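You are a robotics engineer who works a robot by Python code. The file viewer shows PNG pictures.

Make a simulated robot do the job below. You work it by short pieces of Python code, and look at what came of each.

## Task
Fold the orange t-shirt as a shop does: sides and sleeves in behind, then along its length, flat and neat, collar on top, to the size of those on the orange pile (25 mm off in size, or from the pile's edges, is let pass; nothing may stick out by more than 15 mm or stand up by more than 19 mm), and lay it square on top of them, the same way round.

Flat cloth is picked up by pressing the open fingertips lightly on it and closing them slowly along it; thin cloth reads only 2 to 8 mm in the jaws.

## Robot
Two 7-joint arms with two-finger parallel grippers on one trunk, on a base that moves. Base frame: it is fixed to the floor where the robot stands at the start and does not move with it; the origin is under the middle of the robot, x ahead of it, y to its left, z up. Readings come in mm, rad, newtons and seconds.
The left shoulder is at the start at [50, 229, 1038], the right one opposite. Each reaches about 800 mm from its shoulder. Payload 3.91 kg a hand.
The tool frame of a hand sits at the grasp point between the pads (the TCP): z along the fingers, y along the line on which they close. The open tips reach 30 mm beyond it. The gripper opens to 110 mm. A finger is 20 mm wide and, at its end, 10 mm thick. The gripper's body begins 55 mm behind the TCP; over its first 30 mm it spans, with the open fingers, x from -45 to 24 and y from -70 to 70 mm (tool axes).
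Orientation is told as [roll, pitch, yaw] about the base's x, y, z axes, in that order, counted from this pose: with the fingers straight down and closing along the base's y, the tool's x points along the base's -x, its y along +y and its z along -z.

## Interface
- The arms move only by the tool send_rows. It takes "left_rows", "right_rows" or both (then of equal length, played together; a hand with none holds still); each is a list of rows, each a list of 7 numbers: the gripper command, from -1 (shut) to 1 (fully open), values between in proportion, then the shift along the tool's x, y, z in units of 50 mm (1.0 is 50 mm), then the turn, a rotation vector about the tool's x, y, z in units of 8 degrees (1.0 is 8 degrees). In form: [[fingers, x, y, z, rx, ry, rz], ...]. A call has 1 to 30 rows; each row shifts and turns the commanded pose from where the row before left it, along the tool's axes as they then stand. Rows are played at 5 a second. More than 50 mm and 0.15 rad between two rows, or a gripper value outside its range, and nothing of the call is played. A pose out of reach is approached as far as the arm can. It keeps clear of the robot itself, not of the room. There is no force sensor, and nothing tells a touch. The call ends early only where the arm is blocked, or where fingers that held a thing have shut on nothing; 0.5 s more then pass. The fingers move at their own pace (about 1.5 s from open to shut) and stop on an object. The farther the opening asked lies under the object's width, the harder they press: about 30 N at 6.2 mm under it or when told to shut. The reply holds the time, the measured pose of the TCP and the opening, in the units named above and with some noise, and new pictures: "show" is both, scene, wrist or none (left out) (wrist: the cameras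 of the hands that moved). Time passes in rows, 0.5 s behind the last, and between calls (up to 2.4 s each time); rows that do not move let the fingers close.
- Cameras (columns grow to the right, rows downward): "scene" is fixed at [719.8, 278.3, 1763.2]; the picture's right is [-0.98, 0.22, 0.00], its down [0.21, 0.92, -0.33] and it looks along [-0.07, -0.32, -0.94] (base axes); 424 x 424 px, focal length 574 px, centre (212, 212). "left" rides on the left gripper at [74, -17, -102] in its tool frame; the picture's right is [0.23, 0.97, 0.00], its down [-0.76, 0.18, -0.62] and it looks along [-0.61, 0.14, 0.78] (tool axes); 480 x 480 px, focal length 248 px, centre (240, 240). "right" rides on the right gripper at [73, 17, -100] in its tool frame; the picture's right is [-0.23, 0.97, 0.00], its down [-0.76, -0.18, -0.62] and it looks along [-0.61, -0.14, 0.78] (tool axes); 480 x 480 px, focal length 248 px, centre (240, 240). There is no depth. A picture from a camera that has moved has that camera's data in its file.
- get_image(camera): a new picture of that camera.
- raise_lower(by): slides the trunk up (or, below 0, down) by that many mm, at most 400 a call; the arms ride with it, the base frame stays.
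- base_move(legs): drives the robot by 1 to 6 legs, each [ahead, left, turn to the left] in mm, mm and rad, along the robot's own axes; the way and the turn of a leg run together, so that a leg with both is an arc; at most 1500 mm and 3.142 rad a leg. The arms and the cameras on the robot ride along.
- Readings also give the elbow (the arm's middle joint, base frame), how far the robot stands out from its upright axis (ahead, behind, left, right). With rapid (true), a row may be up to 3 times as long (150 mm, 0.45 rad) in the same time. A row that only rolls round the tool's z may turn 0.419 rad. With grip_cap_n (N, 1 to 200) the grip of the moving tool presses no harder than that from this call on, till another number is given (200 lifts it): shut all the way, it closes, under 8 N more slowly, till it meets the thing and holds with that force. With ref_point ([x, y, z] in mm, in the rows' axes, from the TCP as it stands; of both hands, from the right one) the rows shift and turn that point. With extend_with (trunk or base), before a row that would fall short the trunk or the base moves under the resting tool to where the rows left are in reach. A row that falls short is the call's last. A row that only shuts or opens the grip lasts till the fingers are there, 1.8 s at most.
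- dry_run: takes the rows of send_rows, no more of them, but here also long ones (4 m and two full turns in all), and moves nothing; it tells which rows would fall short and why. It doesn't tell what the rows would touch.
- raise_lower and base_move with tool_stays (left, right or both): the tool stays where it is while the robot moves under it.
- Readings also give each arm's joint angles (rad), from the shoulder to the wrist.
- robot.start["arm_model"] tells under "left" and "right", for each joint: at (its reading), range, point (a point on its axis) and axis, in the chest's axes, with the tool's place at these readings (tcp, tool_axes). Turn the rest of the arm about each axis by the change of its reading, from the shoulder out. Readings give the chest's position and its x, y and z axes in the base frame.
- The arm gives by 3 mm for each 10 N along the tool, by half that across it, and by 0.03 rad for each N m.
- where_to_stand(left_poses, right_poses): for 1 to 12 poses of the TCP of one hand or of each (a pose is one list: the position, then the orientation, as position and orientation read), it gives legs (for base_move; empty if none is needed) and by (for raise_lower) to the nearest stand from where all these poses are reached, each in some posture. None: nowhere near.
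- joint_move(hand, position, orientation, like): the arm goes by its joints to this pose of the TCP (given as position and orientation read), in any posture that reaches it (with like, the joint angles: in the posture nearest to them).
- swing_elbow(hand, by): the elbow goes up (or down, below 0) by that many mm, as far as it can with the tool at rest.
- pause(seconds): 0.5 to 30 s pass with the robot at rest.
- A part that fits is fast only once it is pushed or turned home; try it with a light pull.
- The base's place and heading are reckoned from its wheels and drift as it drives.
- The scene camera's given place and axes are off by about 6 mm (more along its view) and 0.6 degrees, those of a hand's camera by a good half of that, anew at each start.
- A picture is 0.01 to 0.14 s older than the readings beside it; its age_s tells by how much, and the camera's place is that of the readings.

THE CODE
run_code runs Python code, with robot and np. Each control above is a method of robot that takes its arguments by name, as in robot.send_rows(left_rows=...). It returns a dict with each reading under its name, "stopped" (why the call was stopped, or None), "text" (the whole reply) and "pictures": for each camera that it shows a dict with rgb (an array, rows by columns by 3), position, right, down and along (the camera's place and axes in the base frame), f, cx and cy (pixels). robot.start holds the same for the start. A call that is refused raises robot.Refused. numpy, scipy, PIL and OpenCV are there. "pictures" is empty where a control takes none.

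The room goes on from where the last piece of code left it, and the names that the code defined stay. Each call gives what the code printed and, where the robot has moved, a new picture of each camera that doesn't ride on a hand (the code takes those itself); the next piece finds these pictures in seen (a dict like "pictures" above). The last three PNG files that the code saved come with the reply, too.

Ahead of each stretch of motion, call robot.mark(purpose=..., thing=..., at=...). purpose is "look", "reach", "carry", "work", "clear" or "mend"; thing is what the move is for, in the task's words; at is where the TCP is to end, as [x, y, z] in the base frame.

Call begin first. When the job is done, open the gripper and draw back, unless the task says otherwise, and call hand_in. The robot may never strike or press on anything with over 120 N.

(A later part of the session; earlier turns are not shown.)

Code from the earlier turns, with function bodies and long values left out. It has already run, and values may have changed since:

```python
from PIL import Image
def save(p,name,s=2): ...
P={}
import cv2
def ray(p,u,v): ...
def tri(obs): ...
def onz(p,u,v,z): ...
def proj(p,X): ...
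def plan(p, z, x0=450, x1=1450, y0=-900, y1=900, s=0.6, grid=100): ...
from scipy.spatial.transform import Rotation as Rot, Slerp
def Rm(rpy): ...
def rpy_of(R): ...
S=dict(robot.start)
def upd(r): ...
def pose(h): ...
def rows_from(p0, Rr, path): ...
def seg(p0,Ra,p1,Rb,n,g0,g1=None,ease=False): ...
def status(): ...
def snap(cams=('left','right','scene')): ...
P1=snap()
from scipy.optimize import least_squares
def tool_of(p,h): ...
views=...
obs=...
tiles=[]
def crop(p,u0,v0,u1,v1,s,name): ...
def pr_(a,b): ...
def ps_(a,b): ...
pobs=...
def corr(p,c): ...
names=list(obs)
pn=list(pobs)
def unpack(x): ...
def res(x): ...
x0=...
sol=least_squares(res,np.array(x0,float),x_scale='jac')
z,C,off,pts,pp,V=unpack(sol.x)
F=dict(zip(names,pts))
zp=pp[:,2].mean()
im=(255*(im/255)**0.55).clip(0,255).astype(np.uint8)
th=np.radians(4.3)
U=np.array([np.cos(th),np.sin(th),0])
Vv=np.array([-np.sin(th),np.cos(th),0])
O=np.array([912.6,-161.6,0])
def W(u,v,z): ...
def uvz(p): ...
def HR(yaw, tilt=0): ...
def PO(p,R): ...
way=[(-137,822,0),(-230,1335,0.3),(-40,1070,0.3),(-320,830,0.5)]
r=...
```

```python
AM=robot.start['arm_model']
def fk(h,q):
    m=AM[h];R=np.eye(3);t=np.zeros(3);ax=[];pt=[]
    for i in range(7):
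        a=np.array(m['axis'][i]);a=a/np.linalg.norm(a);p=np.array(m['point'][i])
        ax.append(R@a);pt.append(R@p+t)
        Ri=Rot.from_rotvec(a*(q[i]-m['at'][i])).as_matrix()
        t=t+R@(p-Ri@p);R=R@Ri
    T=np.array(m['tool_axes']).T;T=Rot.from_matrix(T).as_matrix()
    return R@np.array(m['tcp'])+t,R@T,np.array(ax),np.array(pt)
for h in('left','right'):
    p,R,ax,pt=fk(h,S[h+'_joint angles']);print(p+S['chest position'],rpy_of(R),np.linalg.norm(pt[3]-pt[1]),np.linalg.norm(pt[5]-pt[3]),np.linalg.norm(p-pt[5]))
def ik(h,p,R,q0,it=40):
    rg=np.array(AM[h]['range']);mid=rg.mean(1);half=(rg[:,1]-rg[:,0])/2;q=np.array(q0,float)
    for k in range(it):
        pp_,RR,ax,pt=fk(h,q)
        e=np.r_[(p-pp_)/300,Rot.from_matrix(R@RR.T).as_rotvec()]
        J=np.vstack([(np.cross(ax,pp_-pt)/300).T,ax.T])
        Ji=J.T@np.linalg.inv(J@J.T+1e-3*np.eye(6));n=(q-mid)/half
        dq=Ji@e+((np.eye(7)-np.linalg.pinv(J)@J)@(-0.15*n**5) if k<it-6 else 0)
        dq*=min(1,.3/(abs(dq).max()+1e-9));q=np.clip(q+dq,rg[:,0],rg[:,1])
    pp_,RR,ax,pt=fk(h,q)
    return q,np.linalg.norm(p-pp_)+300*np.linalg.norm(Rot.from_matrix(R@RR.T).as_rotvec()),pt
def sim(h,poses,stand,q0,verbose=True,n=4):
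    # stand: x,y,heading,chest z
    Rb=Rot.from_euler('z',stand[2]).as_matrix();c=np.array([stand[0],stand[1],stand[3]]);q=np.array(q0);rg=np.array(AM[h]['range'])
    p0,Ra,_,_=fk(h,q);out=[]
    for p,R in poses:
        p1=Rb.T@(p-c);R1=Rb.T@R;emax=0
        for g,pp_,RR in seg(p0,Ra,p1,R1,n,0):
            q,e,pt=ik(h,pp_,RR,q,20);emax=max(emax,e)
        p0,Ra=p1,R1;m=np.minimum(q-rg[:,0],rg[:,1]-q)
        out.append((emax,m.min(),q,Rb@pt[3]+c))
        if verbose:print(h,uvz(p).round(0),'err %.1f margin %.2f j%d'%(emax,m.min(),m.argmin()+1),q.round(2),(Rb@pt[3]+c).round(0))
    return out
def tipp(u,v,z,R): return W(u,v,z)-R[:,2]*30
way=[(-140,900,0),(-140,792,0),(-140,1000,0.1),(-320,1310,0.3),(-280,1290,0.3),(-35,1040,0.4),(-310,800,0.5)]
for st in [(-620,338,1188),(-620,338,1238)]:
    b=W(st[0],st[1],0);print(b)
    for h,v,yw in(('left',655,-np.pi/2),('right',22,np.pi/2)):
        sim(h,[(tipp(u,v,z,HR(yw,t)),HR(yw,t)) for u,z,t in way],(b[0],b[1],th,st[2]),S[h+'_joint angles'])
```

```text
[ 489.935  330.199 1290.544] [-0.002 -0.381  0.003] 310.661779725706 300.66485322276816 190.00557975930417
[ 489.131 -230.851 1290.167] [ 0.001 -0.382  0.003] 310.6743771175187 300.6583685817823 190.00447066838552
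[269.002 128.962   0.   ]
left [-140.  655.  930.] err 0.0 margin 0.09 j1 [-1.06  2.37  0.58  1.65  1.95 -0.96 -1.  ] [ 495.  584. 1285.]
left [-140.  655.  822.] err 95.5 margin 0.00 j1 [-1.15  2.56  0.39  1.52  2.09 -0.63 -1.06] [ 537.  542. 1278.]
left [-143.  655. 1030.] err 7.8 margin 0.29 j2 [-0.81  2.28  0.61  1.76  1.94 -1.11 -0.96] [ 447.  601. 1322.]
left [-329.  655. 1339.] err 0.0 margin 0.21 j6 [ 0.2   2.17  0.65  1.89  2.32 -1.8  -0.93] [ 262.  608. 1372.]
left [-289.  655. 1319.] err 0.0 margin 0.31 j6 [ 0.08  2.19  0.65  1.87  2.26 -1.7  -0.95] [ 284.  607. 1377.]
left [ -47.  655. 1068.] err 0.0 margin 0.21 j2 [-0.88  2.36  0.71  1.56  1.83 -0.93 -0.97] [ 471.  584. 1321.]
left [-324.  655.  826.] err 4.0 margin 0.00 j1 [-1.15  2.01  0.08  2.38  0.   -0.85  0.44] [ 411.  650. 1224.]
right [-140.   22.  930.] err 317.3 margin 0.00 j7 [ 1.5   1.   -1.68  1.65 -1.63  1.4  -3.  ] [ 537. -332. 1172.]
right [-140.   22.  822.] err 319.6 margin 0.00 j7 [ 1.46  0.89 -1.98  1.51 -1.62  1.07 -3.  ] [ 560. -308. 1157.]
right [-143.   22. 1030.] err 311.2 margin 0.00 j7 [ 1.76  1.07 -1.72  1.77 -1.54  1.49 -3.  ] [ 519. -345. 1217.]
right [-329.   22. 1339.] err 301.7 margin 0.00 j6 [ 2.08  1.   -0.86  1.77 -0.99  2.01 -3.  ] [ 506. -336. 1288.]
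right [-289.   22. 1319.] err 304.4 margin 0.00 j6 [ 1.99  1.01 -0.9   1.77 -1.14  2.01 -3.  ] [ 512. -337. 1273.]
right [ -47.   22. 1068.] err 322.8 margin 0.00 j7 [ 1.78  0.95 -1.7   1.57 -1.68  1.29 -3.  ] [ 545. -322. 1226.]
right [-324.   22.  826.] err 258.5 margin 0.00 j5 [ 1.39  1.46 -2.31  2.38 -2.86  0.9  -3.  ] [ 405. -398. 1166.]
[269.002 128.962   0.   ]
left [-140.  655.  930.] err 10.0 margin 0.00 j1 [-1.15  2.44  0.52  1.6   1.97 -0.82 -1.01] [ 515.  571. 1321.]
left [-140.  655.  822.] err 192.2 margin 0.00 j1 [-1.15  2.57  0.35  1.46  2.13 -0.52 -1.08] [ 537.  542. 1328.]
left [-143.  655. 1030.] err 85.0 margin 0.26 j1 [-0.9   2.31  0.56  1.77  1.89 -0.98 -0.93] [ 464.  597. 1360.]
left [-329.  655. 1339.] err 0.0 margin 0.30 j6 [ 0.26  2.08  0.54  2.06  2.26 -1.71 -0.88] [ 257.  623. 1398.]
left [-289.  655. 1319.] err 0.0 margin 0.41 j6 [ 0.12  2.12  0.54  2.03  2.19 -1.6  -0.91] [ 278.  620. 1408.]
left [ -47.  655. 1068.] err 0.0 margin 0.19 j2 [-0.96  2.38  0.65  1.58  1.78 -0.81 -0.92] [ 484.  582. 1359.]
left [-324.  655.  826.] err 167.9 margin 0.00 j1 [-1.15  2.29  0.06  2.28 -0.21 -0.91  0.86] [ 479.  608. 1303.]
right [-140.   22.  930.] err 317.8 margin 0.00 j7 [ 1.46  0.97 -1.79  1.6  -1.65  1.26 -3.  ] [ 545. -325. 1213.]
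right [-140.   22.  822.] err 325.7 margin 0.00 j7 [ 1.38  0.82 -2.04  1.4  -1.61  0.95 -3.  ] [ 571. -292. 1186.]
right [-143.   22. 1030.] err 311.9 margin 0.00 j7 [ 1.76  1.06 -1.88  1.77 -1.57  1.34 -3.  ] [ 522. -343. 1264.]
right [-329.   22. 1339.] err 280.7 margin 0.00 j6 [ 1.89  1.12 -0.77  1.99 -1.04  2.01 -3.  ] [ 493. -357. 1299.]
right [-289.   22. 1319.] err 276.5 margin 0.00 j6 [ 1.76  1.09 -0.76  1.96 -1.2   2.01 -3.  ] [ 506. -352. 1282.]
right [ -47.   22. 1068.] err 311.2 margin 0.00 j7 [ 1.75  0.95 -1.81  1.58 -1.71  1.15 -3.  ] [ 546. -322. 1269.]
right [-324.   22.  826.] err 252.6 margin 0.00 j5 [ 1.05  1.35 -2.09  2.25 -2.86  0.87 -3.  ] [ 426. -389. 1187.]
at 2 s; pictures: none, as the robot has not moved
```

```python
def ik(h,p,R,q0,it=40):
    rg=np.array(AM[h]['range']);mid=rg.mean(1);half=(rg[:,1]-rg[:,0])/2;q0=np.clip(np.array(q0,float),rg[:,0]+1e-3,rg[:,1]-1e-3)
    cache={}
    def f(q):
        pp_,RR,ax,pt=fk(h,q);cache['v']=(pp_,ax,pt);n=(q-mid)/half
        return np.r_[(pp_-p)/300,Rot.from_matrix(RR@R.T).as_rotvec(),.006*(q-q0),.006*n**5]
    def J(q):
        pp_,RR,ax,pt=fk(h,q);n=(q-mid)/half
        return np.vstack([(np.cross(ax,pp_-pt)/300).T,ax.T,.006*np.eye(7),np.diag(.03*n**4/half)])
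    s=least_squares(f,q0,J,bounds=(rg[:,0],rg[:,1]),max_nfev=it,xtol=1e-5,ftol=1e-5)
    pp_,RR,ax,pt=fk(h,s.x)
    return s.x,np.linalg.norm(p-pp_)+300*np.linalg.norm(Rot.from_matrix(R@RR.T).as_rotvec()),pt
for st in [(-620,338,1138),(-640,338,1168)]:
    b=W(st[0],st[1],0);print(b)
    for h,v,yw in(('left',655,-np.pi/2),('right',22,-np.pi/2)):
        sim(h,[(tipp(u,v,z,HR(yw,t)),HR(yw,t)) for u,z,t in way],(b[0],b[1],th,st[2]),S[h+'_joint angles'])
```

```text
[269.002 128.962   0.   ]
left [-140.  655.  930.] err 0.0 margin 0.16 j1 [-1.    2.3   0.68  1.67  1.94 -1.13 -0.99] [ 475.  597. 1243.]
left [-140.  655.  822.] err 0.1 margin 0.00 j1 [-1.15  2.49  0.44  1.59  2.05 -0.76 -1.04] [ 525.  559. 1224.]
left [-143.  655. 1030.] err 0.0 margin 0.29 j2 [-0.72  2.27  0.66  1.73  2.   -1.23 -0.99] [ 435.  600. 1285.]
left [-329.  655. 1339.] err 0.0 margin 0.14 j6 [ 0.17  2.28  0.69  1.7   2.38 -1.87 -1.01] [ 265.  586. 1350.]
left [-289.  655. 1319.] err 0.0 margin 0.24 j6 [ 0.07  2.3   0.67  1.69  2.33 -1.77 -1.04] [ 284.  583. 1354.]
left [ -47.  655. 1068.] err 0.0 margin 0.21 j2 [-0.82  2.35  0.77  1.52  1.88 -1.05 -1.02] [ 463.  584. 1283.]
left [-324.  655.  826.] err 0.1 margin 0.01 j4 [-0.85  1.33  0.19  2.5   0.47 -1.04 -0.51] [ 240.  660. 1077.]
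right [-140.   22.  930.] err 0.0 margin 0.52 j3 [ 1.88  0.97 -2.04  1.67 -1.42  1.34 -0.93] [ 537. -327. 1186.]
right [-140.   22.  822.] err 0.0 margin 0.71 j3 [ 1.49  0.95 -1.86  1.59 -1.63  1.22 -0.92] [ 548. -322. 1117.]
right [-143.   22. 1030.] err 0.0 margin 0.42 j6 [ 1.87  1.05 -1.71  1.74 -1.47  1.59 -0.89] [ 519. -342. 1186.]
right [-329.   22. 1339.] err 19.4 margin 0.00 j1 [ 2.97  1.   -1.97  1.72 -0.91  2.01 -0.82] [ 394. -344. 1316.]
right [-289.   22. 1319.] err 7.9 margin 0.00 j6 [ 2.81  1.01 -1.88  1.69 -1.01  2.01 -0.84] [ 419. -343. 1307.]
right [ -47.   22. 1068.] err 0.0 margin 0.67 j3 [ 2.02  0.91 -1.89  1.52 -1.52  1.29 -0.97] [ 540. -314. 1221.]
right [-324.   22.  826.] err 0.1 margin 0.01 j4 [ 1.29  1.6  -2.04  2.5  -2.74  0.95 -0.26] [ 364. -405. 1127.]
[249.059 127.462   0.   ]
left [-140.  655.  930.] err 0.0 margin 0.07 j1 [-1.09  2.38  0.66  1.56  1.97 -1.05 -1.04] [ 478.  581. 1262.]
left [-140.  655.  822.] err 31.4 margin 0.00 j1 [-1.15  2.57  0.33  1.56  2.18 -0.64 -1.13] [ 517.  541. 1258.]
left [-143.  655. 1030.] err 0.1 margin 0.24 j2 [-0.82  2.32  0.65  1.67  1.99 -1.16 -1.02] [ 437.  590. 1307.]
left [-329.  655. 1339.] err 0.0 margin 0.20 j6 [ 0.1   2.22  0.71  1.77  2.31 -1.81 -0.97] [ 258.  597. 1367.]
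left [-289.  655. 1319.] err 0.0 margin 0.31 j6 [ 0.01  2.26  0.67  1.75  2.27 -1.7  -1.01] [ 277.  592. 1374.]
left [ -47.  655. 1068.] err 0.1 margin 0.17 j2 [-0.91  2.4   0.76  1.45  1.88 -0.98 -1.04] [ 463.  574. 1302.]
left [-324.  655.  826.] err 0.1 margin 0.09 j1 [-1.06  1.9   0.15  2.39  0.21 -0.82  0.19] [ 359.  659. 1201.]
right [-140.   22.  930.] err 0.0 margin 0.53 j3 [ 1.78  0.91 -2.03  1.57 -1.43  1.28 -0.97] [ 534. -316. 1202.]
right [-140.   22.  822.] err 0.0 margin 0.72 j3 [ 1.42  0.87 -1.84  1.44 -1.63  1.17 -0.97] [ 543. -306. 1130.]
right [-143.   22. 1030.] err 0.0 margin 0.47 j6 [ 1.78  1.01 -1.69  1.67 -1.52  1.54 -0.92] [ 512. -336. 1203.]
right [-329.   22. 1339.] err 0.1 margin 0.00 j6 [ 2.87  1.06 -1.91  1.77 -0.97  2.01 -0.8 ] [ 386. -353. 1329.]
right [-289.   22. 1319.] err 0.0 margin 0.06 j6 [ 2.72  1.05 -1.85  1.75 -1.07  1.95 -0.83] [ 410. -350. 1322.]
right [ -47.   22. 1068.] err 0.0 margin 0.68 j3 [ 1.93  0.87 -1.88  1.45 -1.55  1.23 -0.99] [ 535. -307. 1238.]
right [-324.   22.  826.] err 0.1 margin 0.07 j5 [ 1.17  1.49 -1.96  2.39 -2.79  0.91 -0.19] [ 376. -401. 1144.]
at 2 s; pictures: none, as the robot has not moved
```

```python
rng=np.random.default_rng(0)
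b=W(-620,338,0);st=(b[0],b[1],th,1168)
def sols(h,p,R,stand,n=30):
    Rb=Rot.from_euler('z',stand[2]).as_matrix();c=np.array([stand[0],stand[1],stand[3]]);rg=np.array(AM[h]['range']);out=[]
    for i in range(n):
        q=rng.uniform(rg[:,0],rg[:,1])
        for k in range(4): q,e,pt=ik(h,Rb.T@(p-c),Rb.T@R,q,40)
        if e<1 and not any(abs(q-o[0]).max()<.6 for o in out): out.append((q,Rb@pt[3]+c))
    return out
for h,v,yw in(('left',655,-np.pi/2),('right',22,np.pi/2)):
    for q,e in sols(h,W(-140,v,950),HR(yw),st):print(h,q.round(2),e.round(0))
```

```text
left [ 1.83  0.98 -2.02  1.67 -1.44  1.33  2.21] [ 467.  621. 1209.]
left [ 2.14 -0.33  2.49  1.67 -2.18 -0.91 -2.44] [ 567.  293. 1314.]
left [-0.96  2.36  0.57  1.67 -1.14  1.04  2.12] [ 482.  585. 1285.]
left [ 1.22  0.99 -1.19  1.67 -1.75  1.68  2.2 ] [ 460.  622. 1112.]
left [ 1.31  1.   -1.3   1.67  1.43 -1.63 -0.93] [ 460.  625. 1126.]
left [ 2.13 -0.33  2.48  1.67  0.97  0.92  0.7 ] [ 567.  292. 1313.]
left [-0.97  2.35  0.59  1.67  1.99 -1.05 -1.01] [ 481.  587. 1282.]
right [-0.95  2.37  0.56  1.67 -1.13  1.03  2.12] [ 549. -288. 1287.]
right [ 1.53  1.02 -1.6   1.67  1.54 -1.51 -0.92] [ 535. -334. 1160.]
right [ 2.14 -0.33  2.49  1.67  0.97  0.92  0.7 ] [ 588.   13. 1314.]
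right [ 1.76  0.99 -1.91  1.67 -1.49  1.38  2.22] [ 537. -331. 1195.]
at 2 s; pictures: none, as the robot has not moved
```

```python
qs=np.array([1.53,1.02,-1.6,1.67,1.54,-1.51,-0.92])
for h in('left','right'):
    q0=np.array(S[h+'_joint angles'])
    for t in np.linspace(0,1,7):
        p,R,ax,pt=fk(h,q0+(qs-q0)*t);print(h,p.round(0),pt[3].round(0),R[:,2].round(2))
way=[(-140,900,0),(-140,792,0),(-140,1000,0.1),(-290,1310,0.45),(-250,1290,0.45),(-10,1040,0.45),(-290,800,0.5)]
for st in [(-630,338,1148)]:
    b=W(st[0],st[1],0);print(b)
    for h,v,yw in(('left',655,-np.pi/2),('right',22,np.pi/2)):
        sim(h,[(tipp(u,v,z,HR(yw,t)),HR(yw,t)) for u,z,t in way],(b[0],b[1],th,st[2]),qs)
    print('half turn')
    for h,a0 in(('left',0),('right',np.pi)):
        ps=[(W(-150,355,z)+HR(a0+a)[:,0]*85,HR(a0+a)) for a,z in [(0,900),(0,822),(0,1230),(-.8,1250),(-1.57,1250),(-2.35,1250),(-3.14,1250),(-3.14,880)]]
        sim(h,ps,(b[0],b[1],th,st[2]),qs)
```

```text
left [490. 330. 253.] [221. 383. 209.] [ 0.37 -0.   -0.93]
left [412. 501. 254.] [128. 448. 206.] [ 0.4   0.23 -0.89]
left [340. 628. 162.] [ 59. 500. 151.] [ 0.31  0.24 -0.92]
left [330. 663.   8.] [ 41. 532.  69.] [ 0.21  0.08 -0.97]
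left [ 388.  590. -128.] [ 78. 538.  -4.] [ 0.13 -0.09 -0.99]
left [ 455.  449. -198.] [152. 521. -34.] [ 0.04 -0.14 -0.99]
left [ 480.  318. -217.] [229. 483.  -8.] [ 0.  0. -1.]
right [ 489. -231.  252.] [ 209. -341.  242.] [ 0.37  0.   -0.93]
right [ 545. -127.  222.] [ 240. -368.  202.] [ 0.38  0.64 -0.67]
right [589. -94. 243.] [ 260. -395.  158.] [ 0.43  0.9  -0.12]
right [ 660. -153.  224.] [ 269. -420.  111.] [0.72 0.66 0.21]
right [ 707. -246.   95.] [ 265. -443.   66.] [ 0.97  0.25 -0.06]
right [ 647. -305.  -94.] [ 252. -464.   26.] [ 0.73  0.01 -0.68]
right [ 480. -318. -217.] [ 229. -483.   -8.] [ 0. -0. -1.]
[259.031 128.212   0.   ]
left [-140.  655.  930.] err 0.0 margin 0.53 j6 [ 1.58  0.99 -1.67  1.62  1.57 -1.48 -0.94] [ 460.  622. 1147.]
left [-140.  655.  822.] err 0.0 margin 0.74 j6 [ 1.36  0.93 -1.7   1.52  1.45 -1.27 -0.95] [ 469.  612. 1104.]
left [-143.  655. 1030.] err 0.0 margin 0.40 j6 [ 1.78  1.04 -1.62  1.7   1.63 -1.6  -0.91] [ 444.  629. 1183.]
left [-303.  655. 1337.] err 0.0 margin 0.00 j6 [ 2.73  1.07 -1.68  1.76  2.03 -2.   -0.8 ] [ 340.  628. 1299.]
left [-263.  655. 1317.] err 0.0 margin 0.11 j6 [ 2.68  1.06 -1.75  1.75  1.96 -1.9  -0.85] [ 351.  626. 1297.]
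left [ -23.  655. 1067.] err 0.0 margin 0.73 j3 [ 1.93  0.86 -1.83  1.41  1.56 -1.23 -1.01] [ 480.  597. 1219.]
left [-304.  655.  826.] err 0.0 margin 0.11 j4 [ 1.25  1.51 -1.96  2.41  0.46 -0.93 -0.26] [ 301.  670. 1129.]
right [-140.   22.  930.] err 0.0 margin 0.53 j6 [ 1.58  0.99 -1.67  1.62  1.57 -1.48 -0.94] [ 532. -329. 1147.]
right [-140.   22.  822.] err 0.0 margin 0.74 j6 [ 1.36  0.93 -1.7   1.53  1.45 -1.27 -0.95] [ 539. -318. 1103.]
right [-143.   22. 1030.] err 0.0 margin 0.40 j6 [ 1.78  1.03 -1.62  1.7   1.63 -1.6  -0.91] [ 517. -339. 1183.]
right [-303.   22. 1337.] err 0.0 margin 0.00 j6 [ 2.73  1.07 -1.68  1.77  2.03 -2.   -0.79] [ 414. -353. 1299.]
right [-263.   22. 1317.] err 0.0 margin 0.11 j6 [ 2.68  1.06 -1.75  1.75  1.96 -1.9  -0.84] [ 425. -350. 1298.]
right [ -23.   22. 1067.] err 0.0 margin 0.73 j3 [ 1.93  0.86 -1.83  1.41  1.56 -1.23 -1.01] [ 548. -302. 1219.]
right [-304.   22.  826.] err 0.0 margin 0.11 j4 [ 1.25  1.51 -1.96  2.41  0.46 -0.94 -0.26] [ 382. -401. 1129.]
half turn
left [-235.  355.  900.] err 0.0 margin 0.55 j6 [ 1.51  0.33 -1.69  1.81  1.48 -1.45  1.48] [ 583.  465. 1127.]
left [-235.  355.  822.] err 0.0 margin 0.67 j6 [ 1.38  0.31 -1.79  1.73  1.34 -1.33  1.47] [ 581.  457. 1087.]
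left [-235.  355. 1230.] err 0.0 margin 0.21 j6 [ 2.26  0.25 -1.6   1.43  2.22 -1.8   1.24] [ 523.  435. 1341.]
left [-209.  416. 1250.] err 0.0 margin 0.21 j6 [ 2.37  0.36 -1.78  1.38  2.29 -1.8   0.23] [ 494.  465. 1359.]
left [-150.  440. 1250.] err 0.0 margin 0.19 j6 [ 2.34  0.29 -1.89  1.14  2.26 -1.82 -0.76] [ 507.  448. 1354.]
left [ -90.  415. 1250.] err 0.1 margin 0.11 j6 [ 2.23  0.04 -1.94  0.66  2.23 -1.9  -1.75] [ 542.  374. 1332.]
left [ -65.  355. 1250.] err 20.8 margin 0.01 j6 [ 2.11 -0.28 -1.86  0.14  2.08 -2.   -2.68] [ 553.  276. 1294.]
left [-65. 355. 880.] err 0.0 margin 0.45 j2 [ 1.56  0.05 -1.87  0.94  1.75 -1.32 -2.28] [ 602.  381. 1140.]
right [-65. 355. 900.] err 0.1 margin 0.37 j2 [ 1.5  -0.03 -1.66  0.84  1.57 -1.46 -2.27] [ 631.  -43. 1124.]
right [-65. 355. 822.] err 0.0 margin 0.31 j2 [ 1.35 -0.09 -1.67  0.7   1.49 -1.35 -2.33] [ 621.  -26. 1079.]
right [ -65.  355. 1230.] err 24.8 margin 0.03 j6 [ 2.05 -0.33 -1.48  0.14  1.71 -1.98 -2.62] [ 569.   42. 1283.]
right [ -91.  294. 1250.] err 14.3 margin 0.07 j6 [ 2.19 -0.07 -1.89  0.53  2.19 -1.93 -1.73] [ 576.  -38. 1323.]
right [-150.  270. 1250.] err 0.0 margin 0.21 j6 [ 2.35  0.19 -1.93  1.08  2.33 -1.79 -0.75] [ 551. -121. 1360.]
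right [-210.  295. 1250.] err 0.0 margin 0.26 j6 [ 2.42  0.25 -1.86  1.32  2.37 -1.75  0.23] [ 535. -138. 1374.]
right [-235.  355. 1250.] err 0.0 margin 0.27 j6 [ 2.41  0.11 -1.77  1.27  2.39 -1.74  1.14] [ 538.  -96. 1375.]
right [-235.  355.  880.] err 0.0 margin 0.55 j2 [ 1.73  0.15 -1.99  1.71  1.68 -1.16  1.5 ] [ 634. -101. 1188.]
at 2 s; pictures: none, as the robot has not moved
```

```python
robot.mark(purpose='reach',thing='orange t-shirt',at=[float(a) for a in W(-138,655,960)])
r=upd(robot.raise_lower(by=140,tool_stays='both'));print(r['stopped'],S['chest position'])
b=W(-640,338,0);x,y,hd=S['robot x, y, heading'];turn=th-hd
d=Rot.from_euler('z',-(hd+turn/2)).as_matrix()@np.array([b[0]-x,b[1]-y,0])
r=upd(robot.base_move(legs=[[float(d[0]),float(d[1]),float(turn)]]));status()
```

```text
None [0.2, 0.0, 1175.9]
clock 6.8
left_position [711.0, 492.6, 1291.0]
left_orientation [0.0, -0.382, 0.075]
left_gripper_width 109.9
left_joint angles [-0.843, 2.215, 1.48, 1.463, 1.759, -1.778, 0.545]
left_elbow [414.0, 606.0, 1308.9]
right_position [753.2, -65.8, 1290.0]
right_orientation [0.002, -0.379, 0.077]
right_gripper_width 109.9
right_joint angles [2.517, 0.702, -1.993, 1.517, -1.145, 1.564, -2.421]
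right_elbow [481.1, -271.9, 1372.9]
robot x, y, heading [248.8, 130.3, 0.073]
chest position [247.2, 126.6, 1176.2]
stands out [510.0, 300.0, 530.0, 490.0]
stopped None
at 7 s; pictures: scene
```

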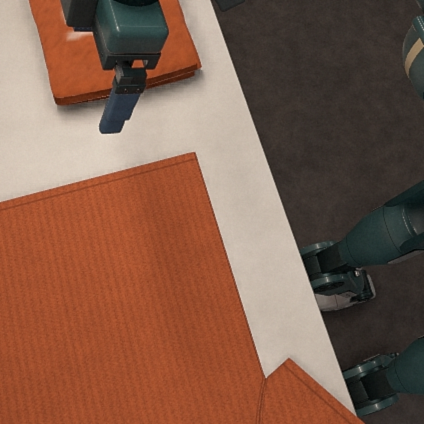

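```python
P2=snap();S2=dict(S)
YW={'left':-np.pi/2,'right':np.pi/2}
for h,u,v in(('left',-136,655),('right',-140,22)):
    p=W(u,v,950);robot.mark(purpose='reach',thing='orange t-shirt',at=[float(a) for a in p])
    try:
        r=upd(robot.joint_move(hand=h,position=[float(a) for a in p],orientation=[0.,0.,float(th+YW[h])],like=[float(a) for a in qs]));print(r['stopped'])
    except robot.Refused as e:
        print('refused',e);break
status()
P3=snap();S3=dict(S);save(P3['left'],'left.png');save(P3['right'],'right.png')
```

```text
None
None
clock 17.2
left_position [728.4, 481.8, 950.2]
left_orientation [-0.002, 0.002, -1.494]
left_gripper_width 109.9
left_joint angles [1.466, 0.946, -1.531, 1.541, 1.511, -1.527, -0.974]
left_elbow [459.0, 613.0, 1154.9]
right_position [772.2, -150.0, 950.0]
right_orientation [0.005, -0.002, 1.648]
right_gripper_width 109.9
right_joint angles [1.484, 0.955, -1.555, 1.56, 1.524, -1.517, -0.965]
right_elbow [528.1, -322.7, 1158.0]
robot x, y, heading [247.8, 128.5, 0.075]
chest position [248.4, 127.5, 1174.8]
stands out [580.0, 300.0, 530.0, 530.0]
stopped None
at 17 s; pictures: scene, left.png, right.png
```

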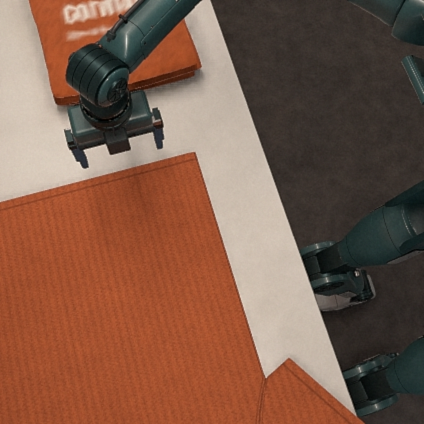

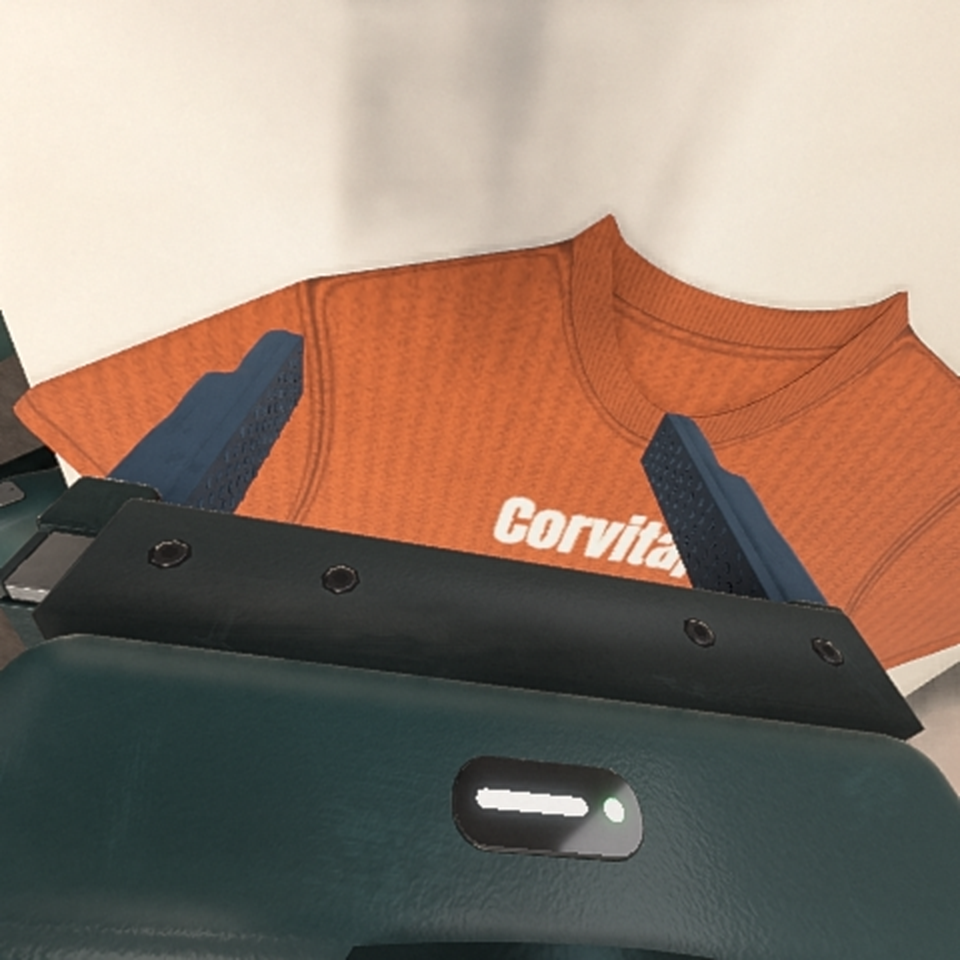

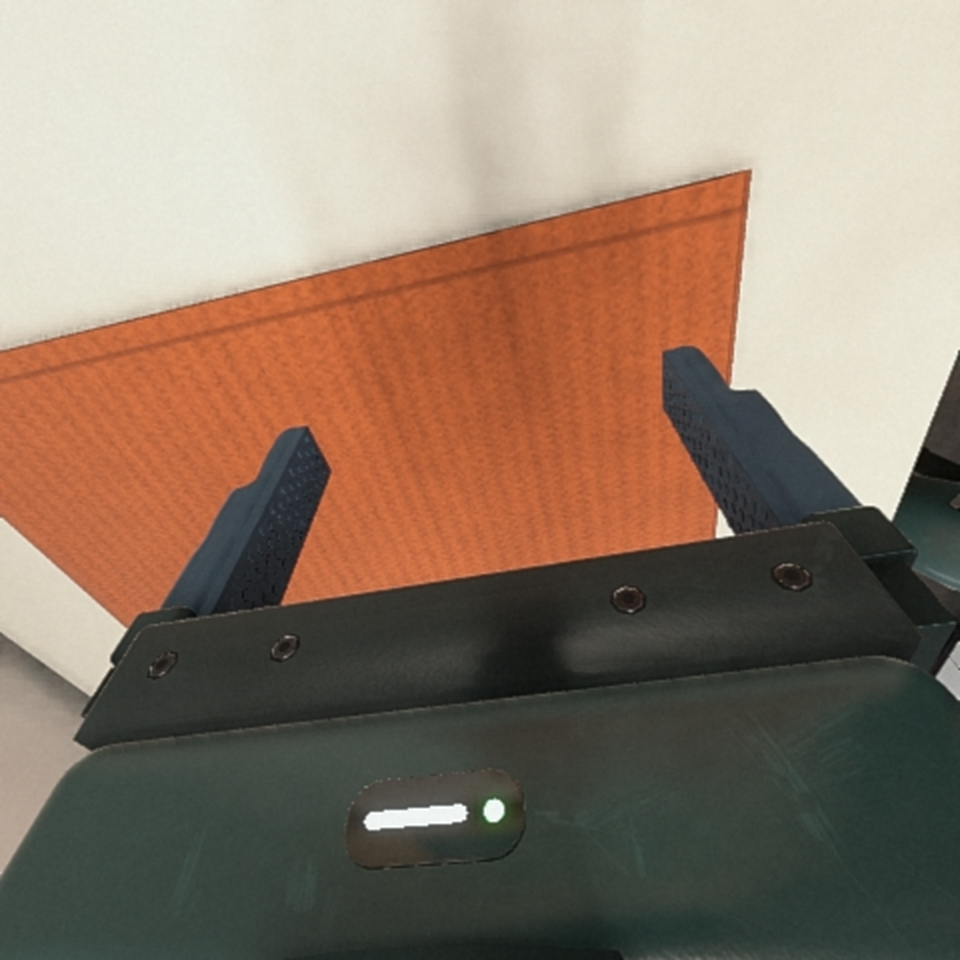

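```python
def cc(Q,c): return corr(Q[c],C[c])
def planuv(p,z,u0=-420,u1=420,v0=-100,v1=800,s=1.2,grid=50):
    Wd=int((v1-v0)*s);H=int((u1-u0)*s)
    vv=v1-(np.arange(Wd)+.5)/s; uu=u1-(np.arange(H)+.5)/s
    Uu,Vw=np.meshgrid(uu,vv,indexing='ij')
    Pts=O+Uu[...,None]*U+Vw[...,None]*Vv+np.array([0,0,z])
    uv=proj(p,Pts).astype(np.float32);zz=(Pts-p['position'])@p['along']
    im=cv2.remap(p['rgb'],uv[...,0]-.5,uv[...,1]-.5,cv2.INTER_CUBIC); im[zz<1]=0
    im=np.ascontiguousarray(im)
    if grid:
        ov=im.copy()
        for x in np.arange(np.ceil(u0/grid)*grid,u1,grid):
            r=int((u1-x)*s);cv2.line(ov,(0,r),(Wd,r),(0,120,255),1)
            for I in(im,ov):cv2.putText(I,str(int(x)),(2,r-2),0,.4,(0,200,0),1)
        for y in np.arange(np.ceil(v0/grid)*grid,v1,grid):
            c=int((v1-y)*s);cv2.line(ov,(c,0),(c,H),(0,120,255),1)
            for I in(im,ov):cv2.putText(I,str(int(y)),(c+2,12),0,.4,(0,200,0),1)
        im=cv2.addWeighted(im,.65,ov,.35,0)
    return im
l3=cc(P3,'left');r3=cc(P3,'right')
for zz in(790,795,800):
    print(zz,[uvz(onz(l3,a/2,b/2,zz)).round(1) for a,b in[(611,214),(907,292),(305,281),(14,411)]],uvz(onz(r3,751/2,170/2,zz)).round(1))
Image.fromarray(np.hstack([planuv(l3,794,-400,250,450,780,1.6),planuv(r3,794,-400,250,-60,270,1.6)])).save('plan.png')
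save(P2['left'],'left.png');save(P2['right'],'right.png')
```

```text
790 [array([-80. , 694.6, 790. ]), array([ 84. , 695.5, 790. ]), array([-221.2,  630.1,  790. ]), array([-393.1,  511.2,  790. ])] [-271.2    2.8  790. ]
795 [array([-81.4, 695.3, 795. ]), array([ 79.5, 696.1, 795. ]), array([-219.8,  632. ,  795. ]), array([-388.5,  515.3,  795. ])] [-269.     1.7  795. ]
800 [array([-82.8, 695.9, 800. ]), array([ 75.1, 696.7, 800. ]), array([-218.5,  633.8,  800. ]), array([-383.9,  519.4,  800. ])] [-266.9    0.6  800. ]
at 17 s; pictures: plan.png, left.png, right.png
```

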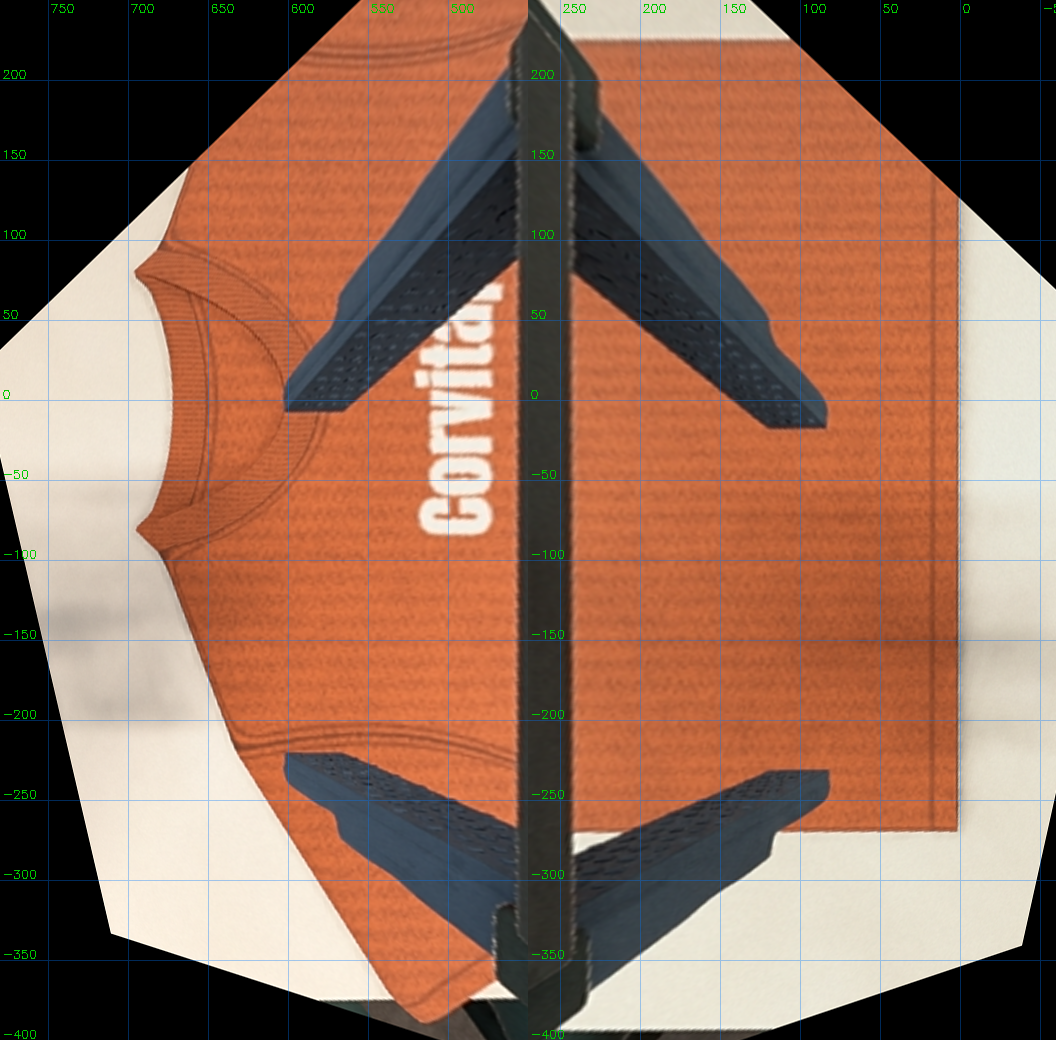

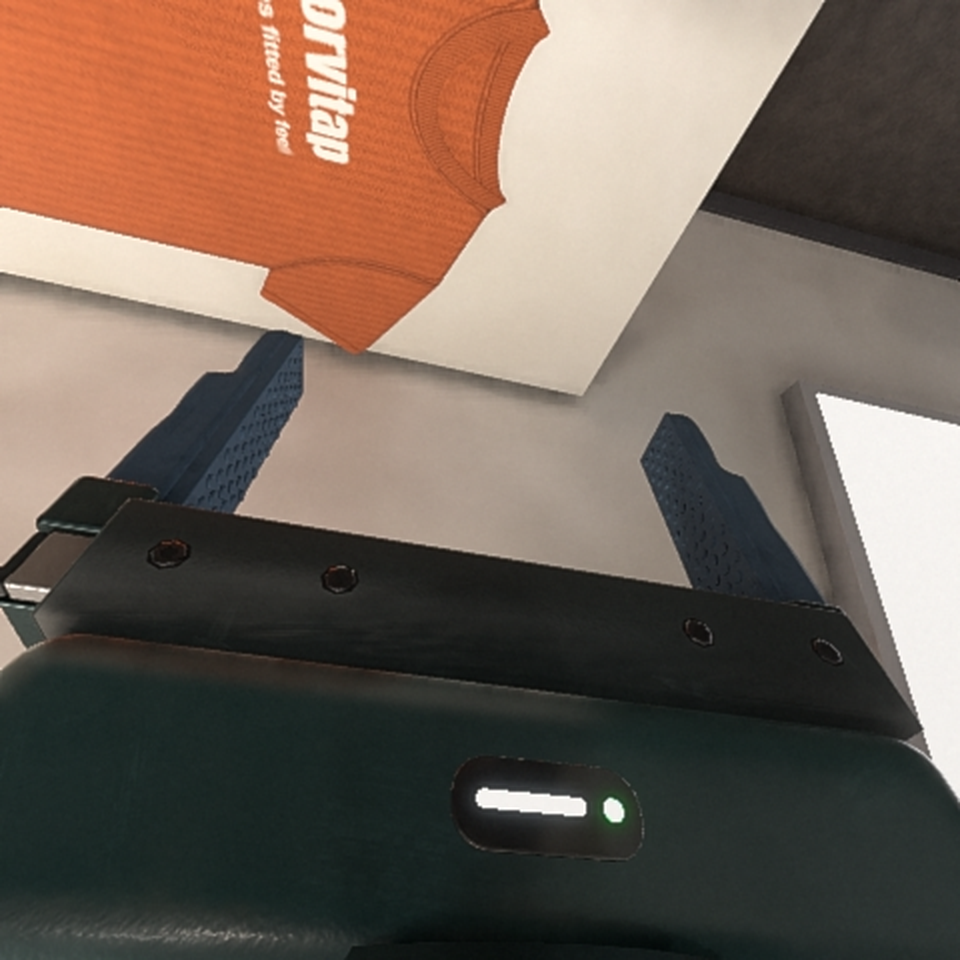

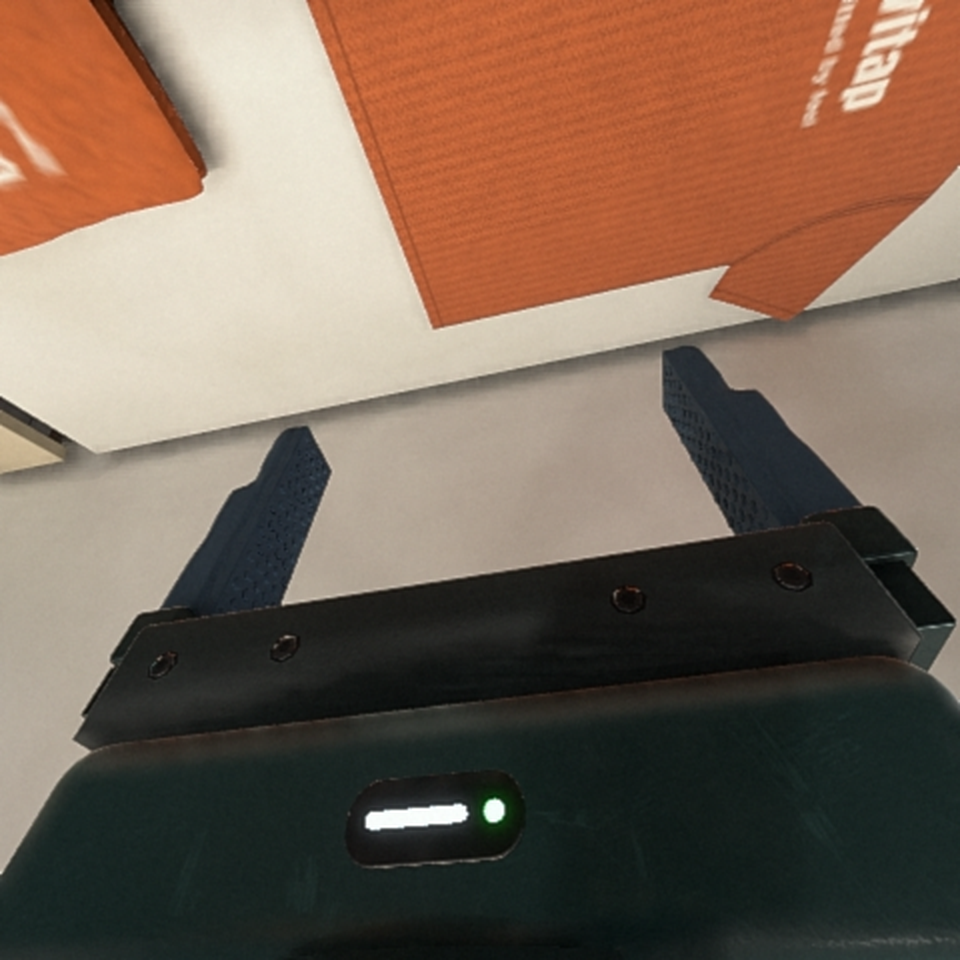

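```python
from scipy.ndimage import map_coordinates, gaussian_filter
def edge_pts(p,a,b,n=8,hw=3.5):
    a=np.array(a)/2;b=np.array(b)/2;d=(b-a)/np.linalg.norm(b-a);nn=np.array([-d[1],d[0]])
    g=p['rgb'][...,2].astype(float)*.6+p['rgb'][...,1]*.4;out=[]
    s=np.arange(-hw,hw+.01,.1)
    for t in np.linspace(0.05,.95,n):
        c=a+(b-a)*t;prof=0
        for k in np.arange(-3,3.1,1):
            q=c+k*d+s[:,None]*nn;prof=prof+map_coordinates(g,[q[:,1]-.5,q[:,0]-.5],order=1,mode='nearest')
        gr=np.abs(np.gradient(gaussian_filter(prof,5)));i=gr.argmax();out.append(c+s[i]*nn)
    return np.array(out)
views.update({'l2':(P2['left'],'left'),'r2':(P2['right'],'right'),'l3':(P3['left'],'left'),'r3':(P3['right'],'right')})
for k,d in {'ncol':{'l2':(550,32),'l3':(611,214)},'fcol':{'l2':(506,202),'l3':(907,292)},'fsh':{'l2':(441,282)},'ftip':{'l2':(359,354),'r2':(790,321)},'fsl':{'l2':(260,292),'r2':(709,295)},'farm':{'l2':(269,268),'r2':(729,266)},'tfl':{'l2':(582,395)},'fhem':{'r2':(434,328)},'nsh':{'l3':(305,281)},'nhem':{'r3':(751,170)}}.items():obs[k].update(d)
pobs['p_ff']['r2']=(202,187)
lines={'tn':{'s':((430,20),(705,800)),'l0':((10,249),(400,309)),'r0':((340,419),(950,246)),'r1':((10,193),(460,4)),'l3':((2,316),(28,380)),'r3':((957,360),(900,500))},
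'hem':{'s':((10,402),(380,307)),'r3':((10,349),(740,173)),'r1':((524,158),(574,405)),'r2':((310,8),(431,320)),'l1':((5,113),(158,360))},
'ns':{'s':((393,315),(528,748)),'r3':((750,180),(732,380)),'r1':((530,141),(910,6)),'l1':((10,11),(385,85)),'r0':((480,489),(680,441))},
'fs':{'r3':((8,522),(120,620)),'r2':((445,326),(720,268)),'l2':((8,209),(260,266)),'r1':((585,413),(665,395))}}
LP={k:{v:edge_pts(views[v][0],*ab) for v,ab in d.items()} for k,d in lines.items()}
tl=[]
for v in ['s','l0','r0','l1','r1','l2','r2','l3','r3']:
    im=cv2.resize(views[v][0]['rgb'],(480,480)) if v!='s' else cv2.copyMakeBorder(views[v][0]['rgb'],0,56,0,56,0)
    im=im.copy()
    for k in LP:
        for q in LP[k].get(v,[]):cv2.circle(im,(int(q[0]),int(q[1])),1,(0,0,255),-1)
    tl.append(im)
Image.fromarray(np.vstack([np.hstack(tl[i:i+3]) for i in(0,3,6)])).save('tiles.png')
def zc(p,a,b,s=10,w=24):
    im=cv2.resize(p['rgb'],None,fx=s,fy=s,interpolation=cv2.INTER_CUBIC);return im[(b-w)*s:(b+w)*s,(a-w)*s:(a+w)*s]
Image.fromarray(np.vstack([np.hstack([zc(P3['left'],145,180),zc(P3['left'],335,222)]),np.hstack([zc(P3['right'],150,228),zc(P3['right'],340,190)])])).save('fing.png')
crop(P3['scene'],55,90,175,180,8,'sc.png')
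```

```text
at 17 s; pictures: tiles.png, fing.png, sc.png
```

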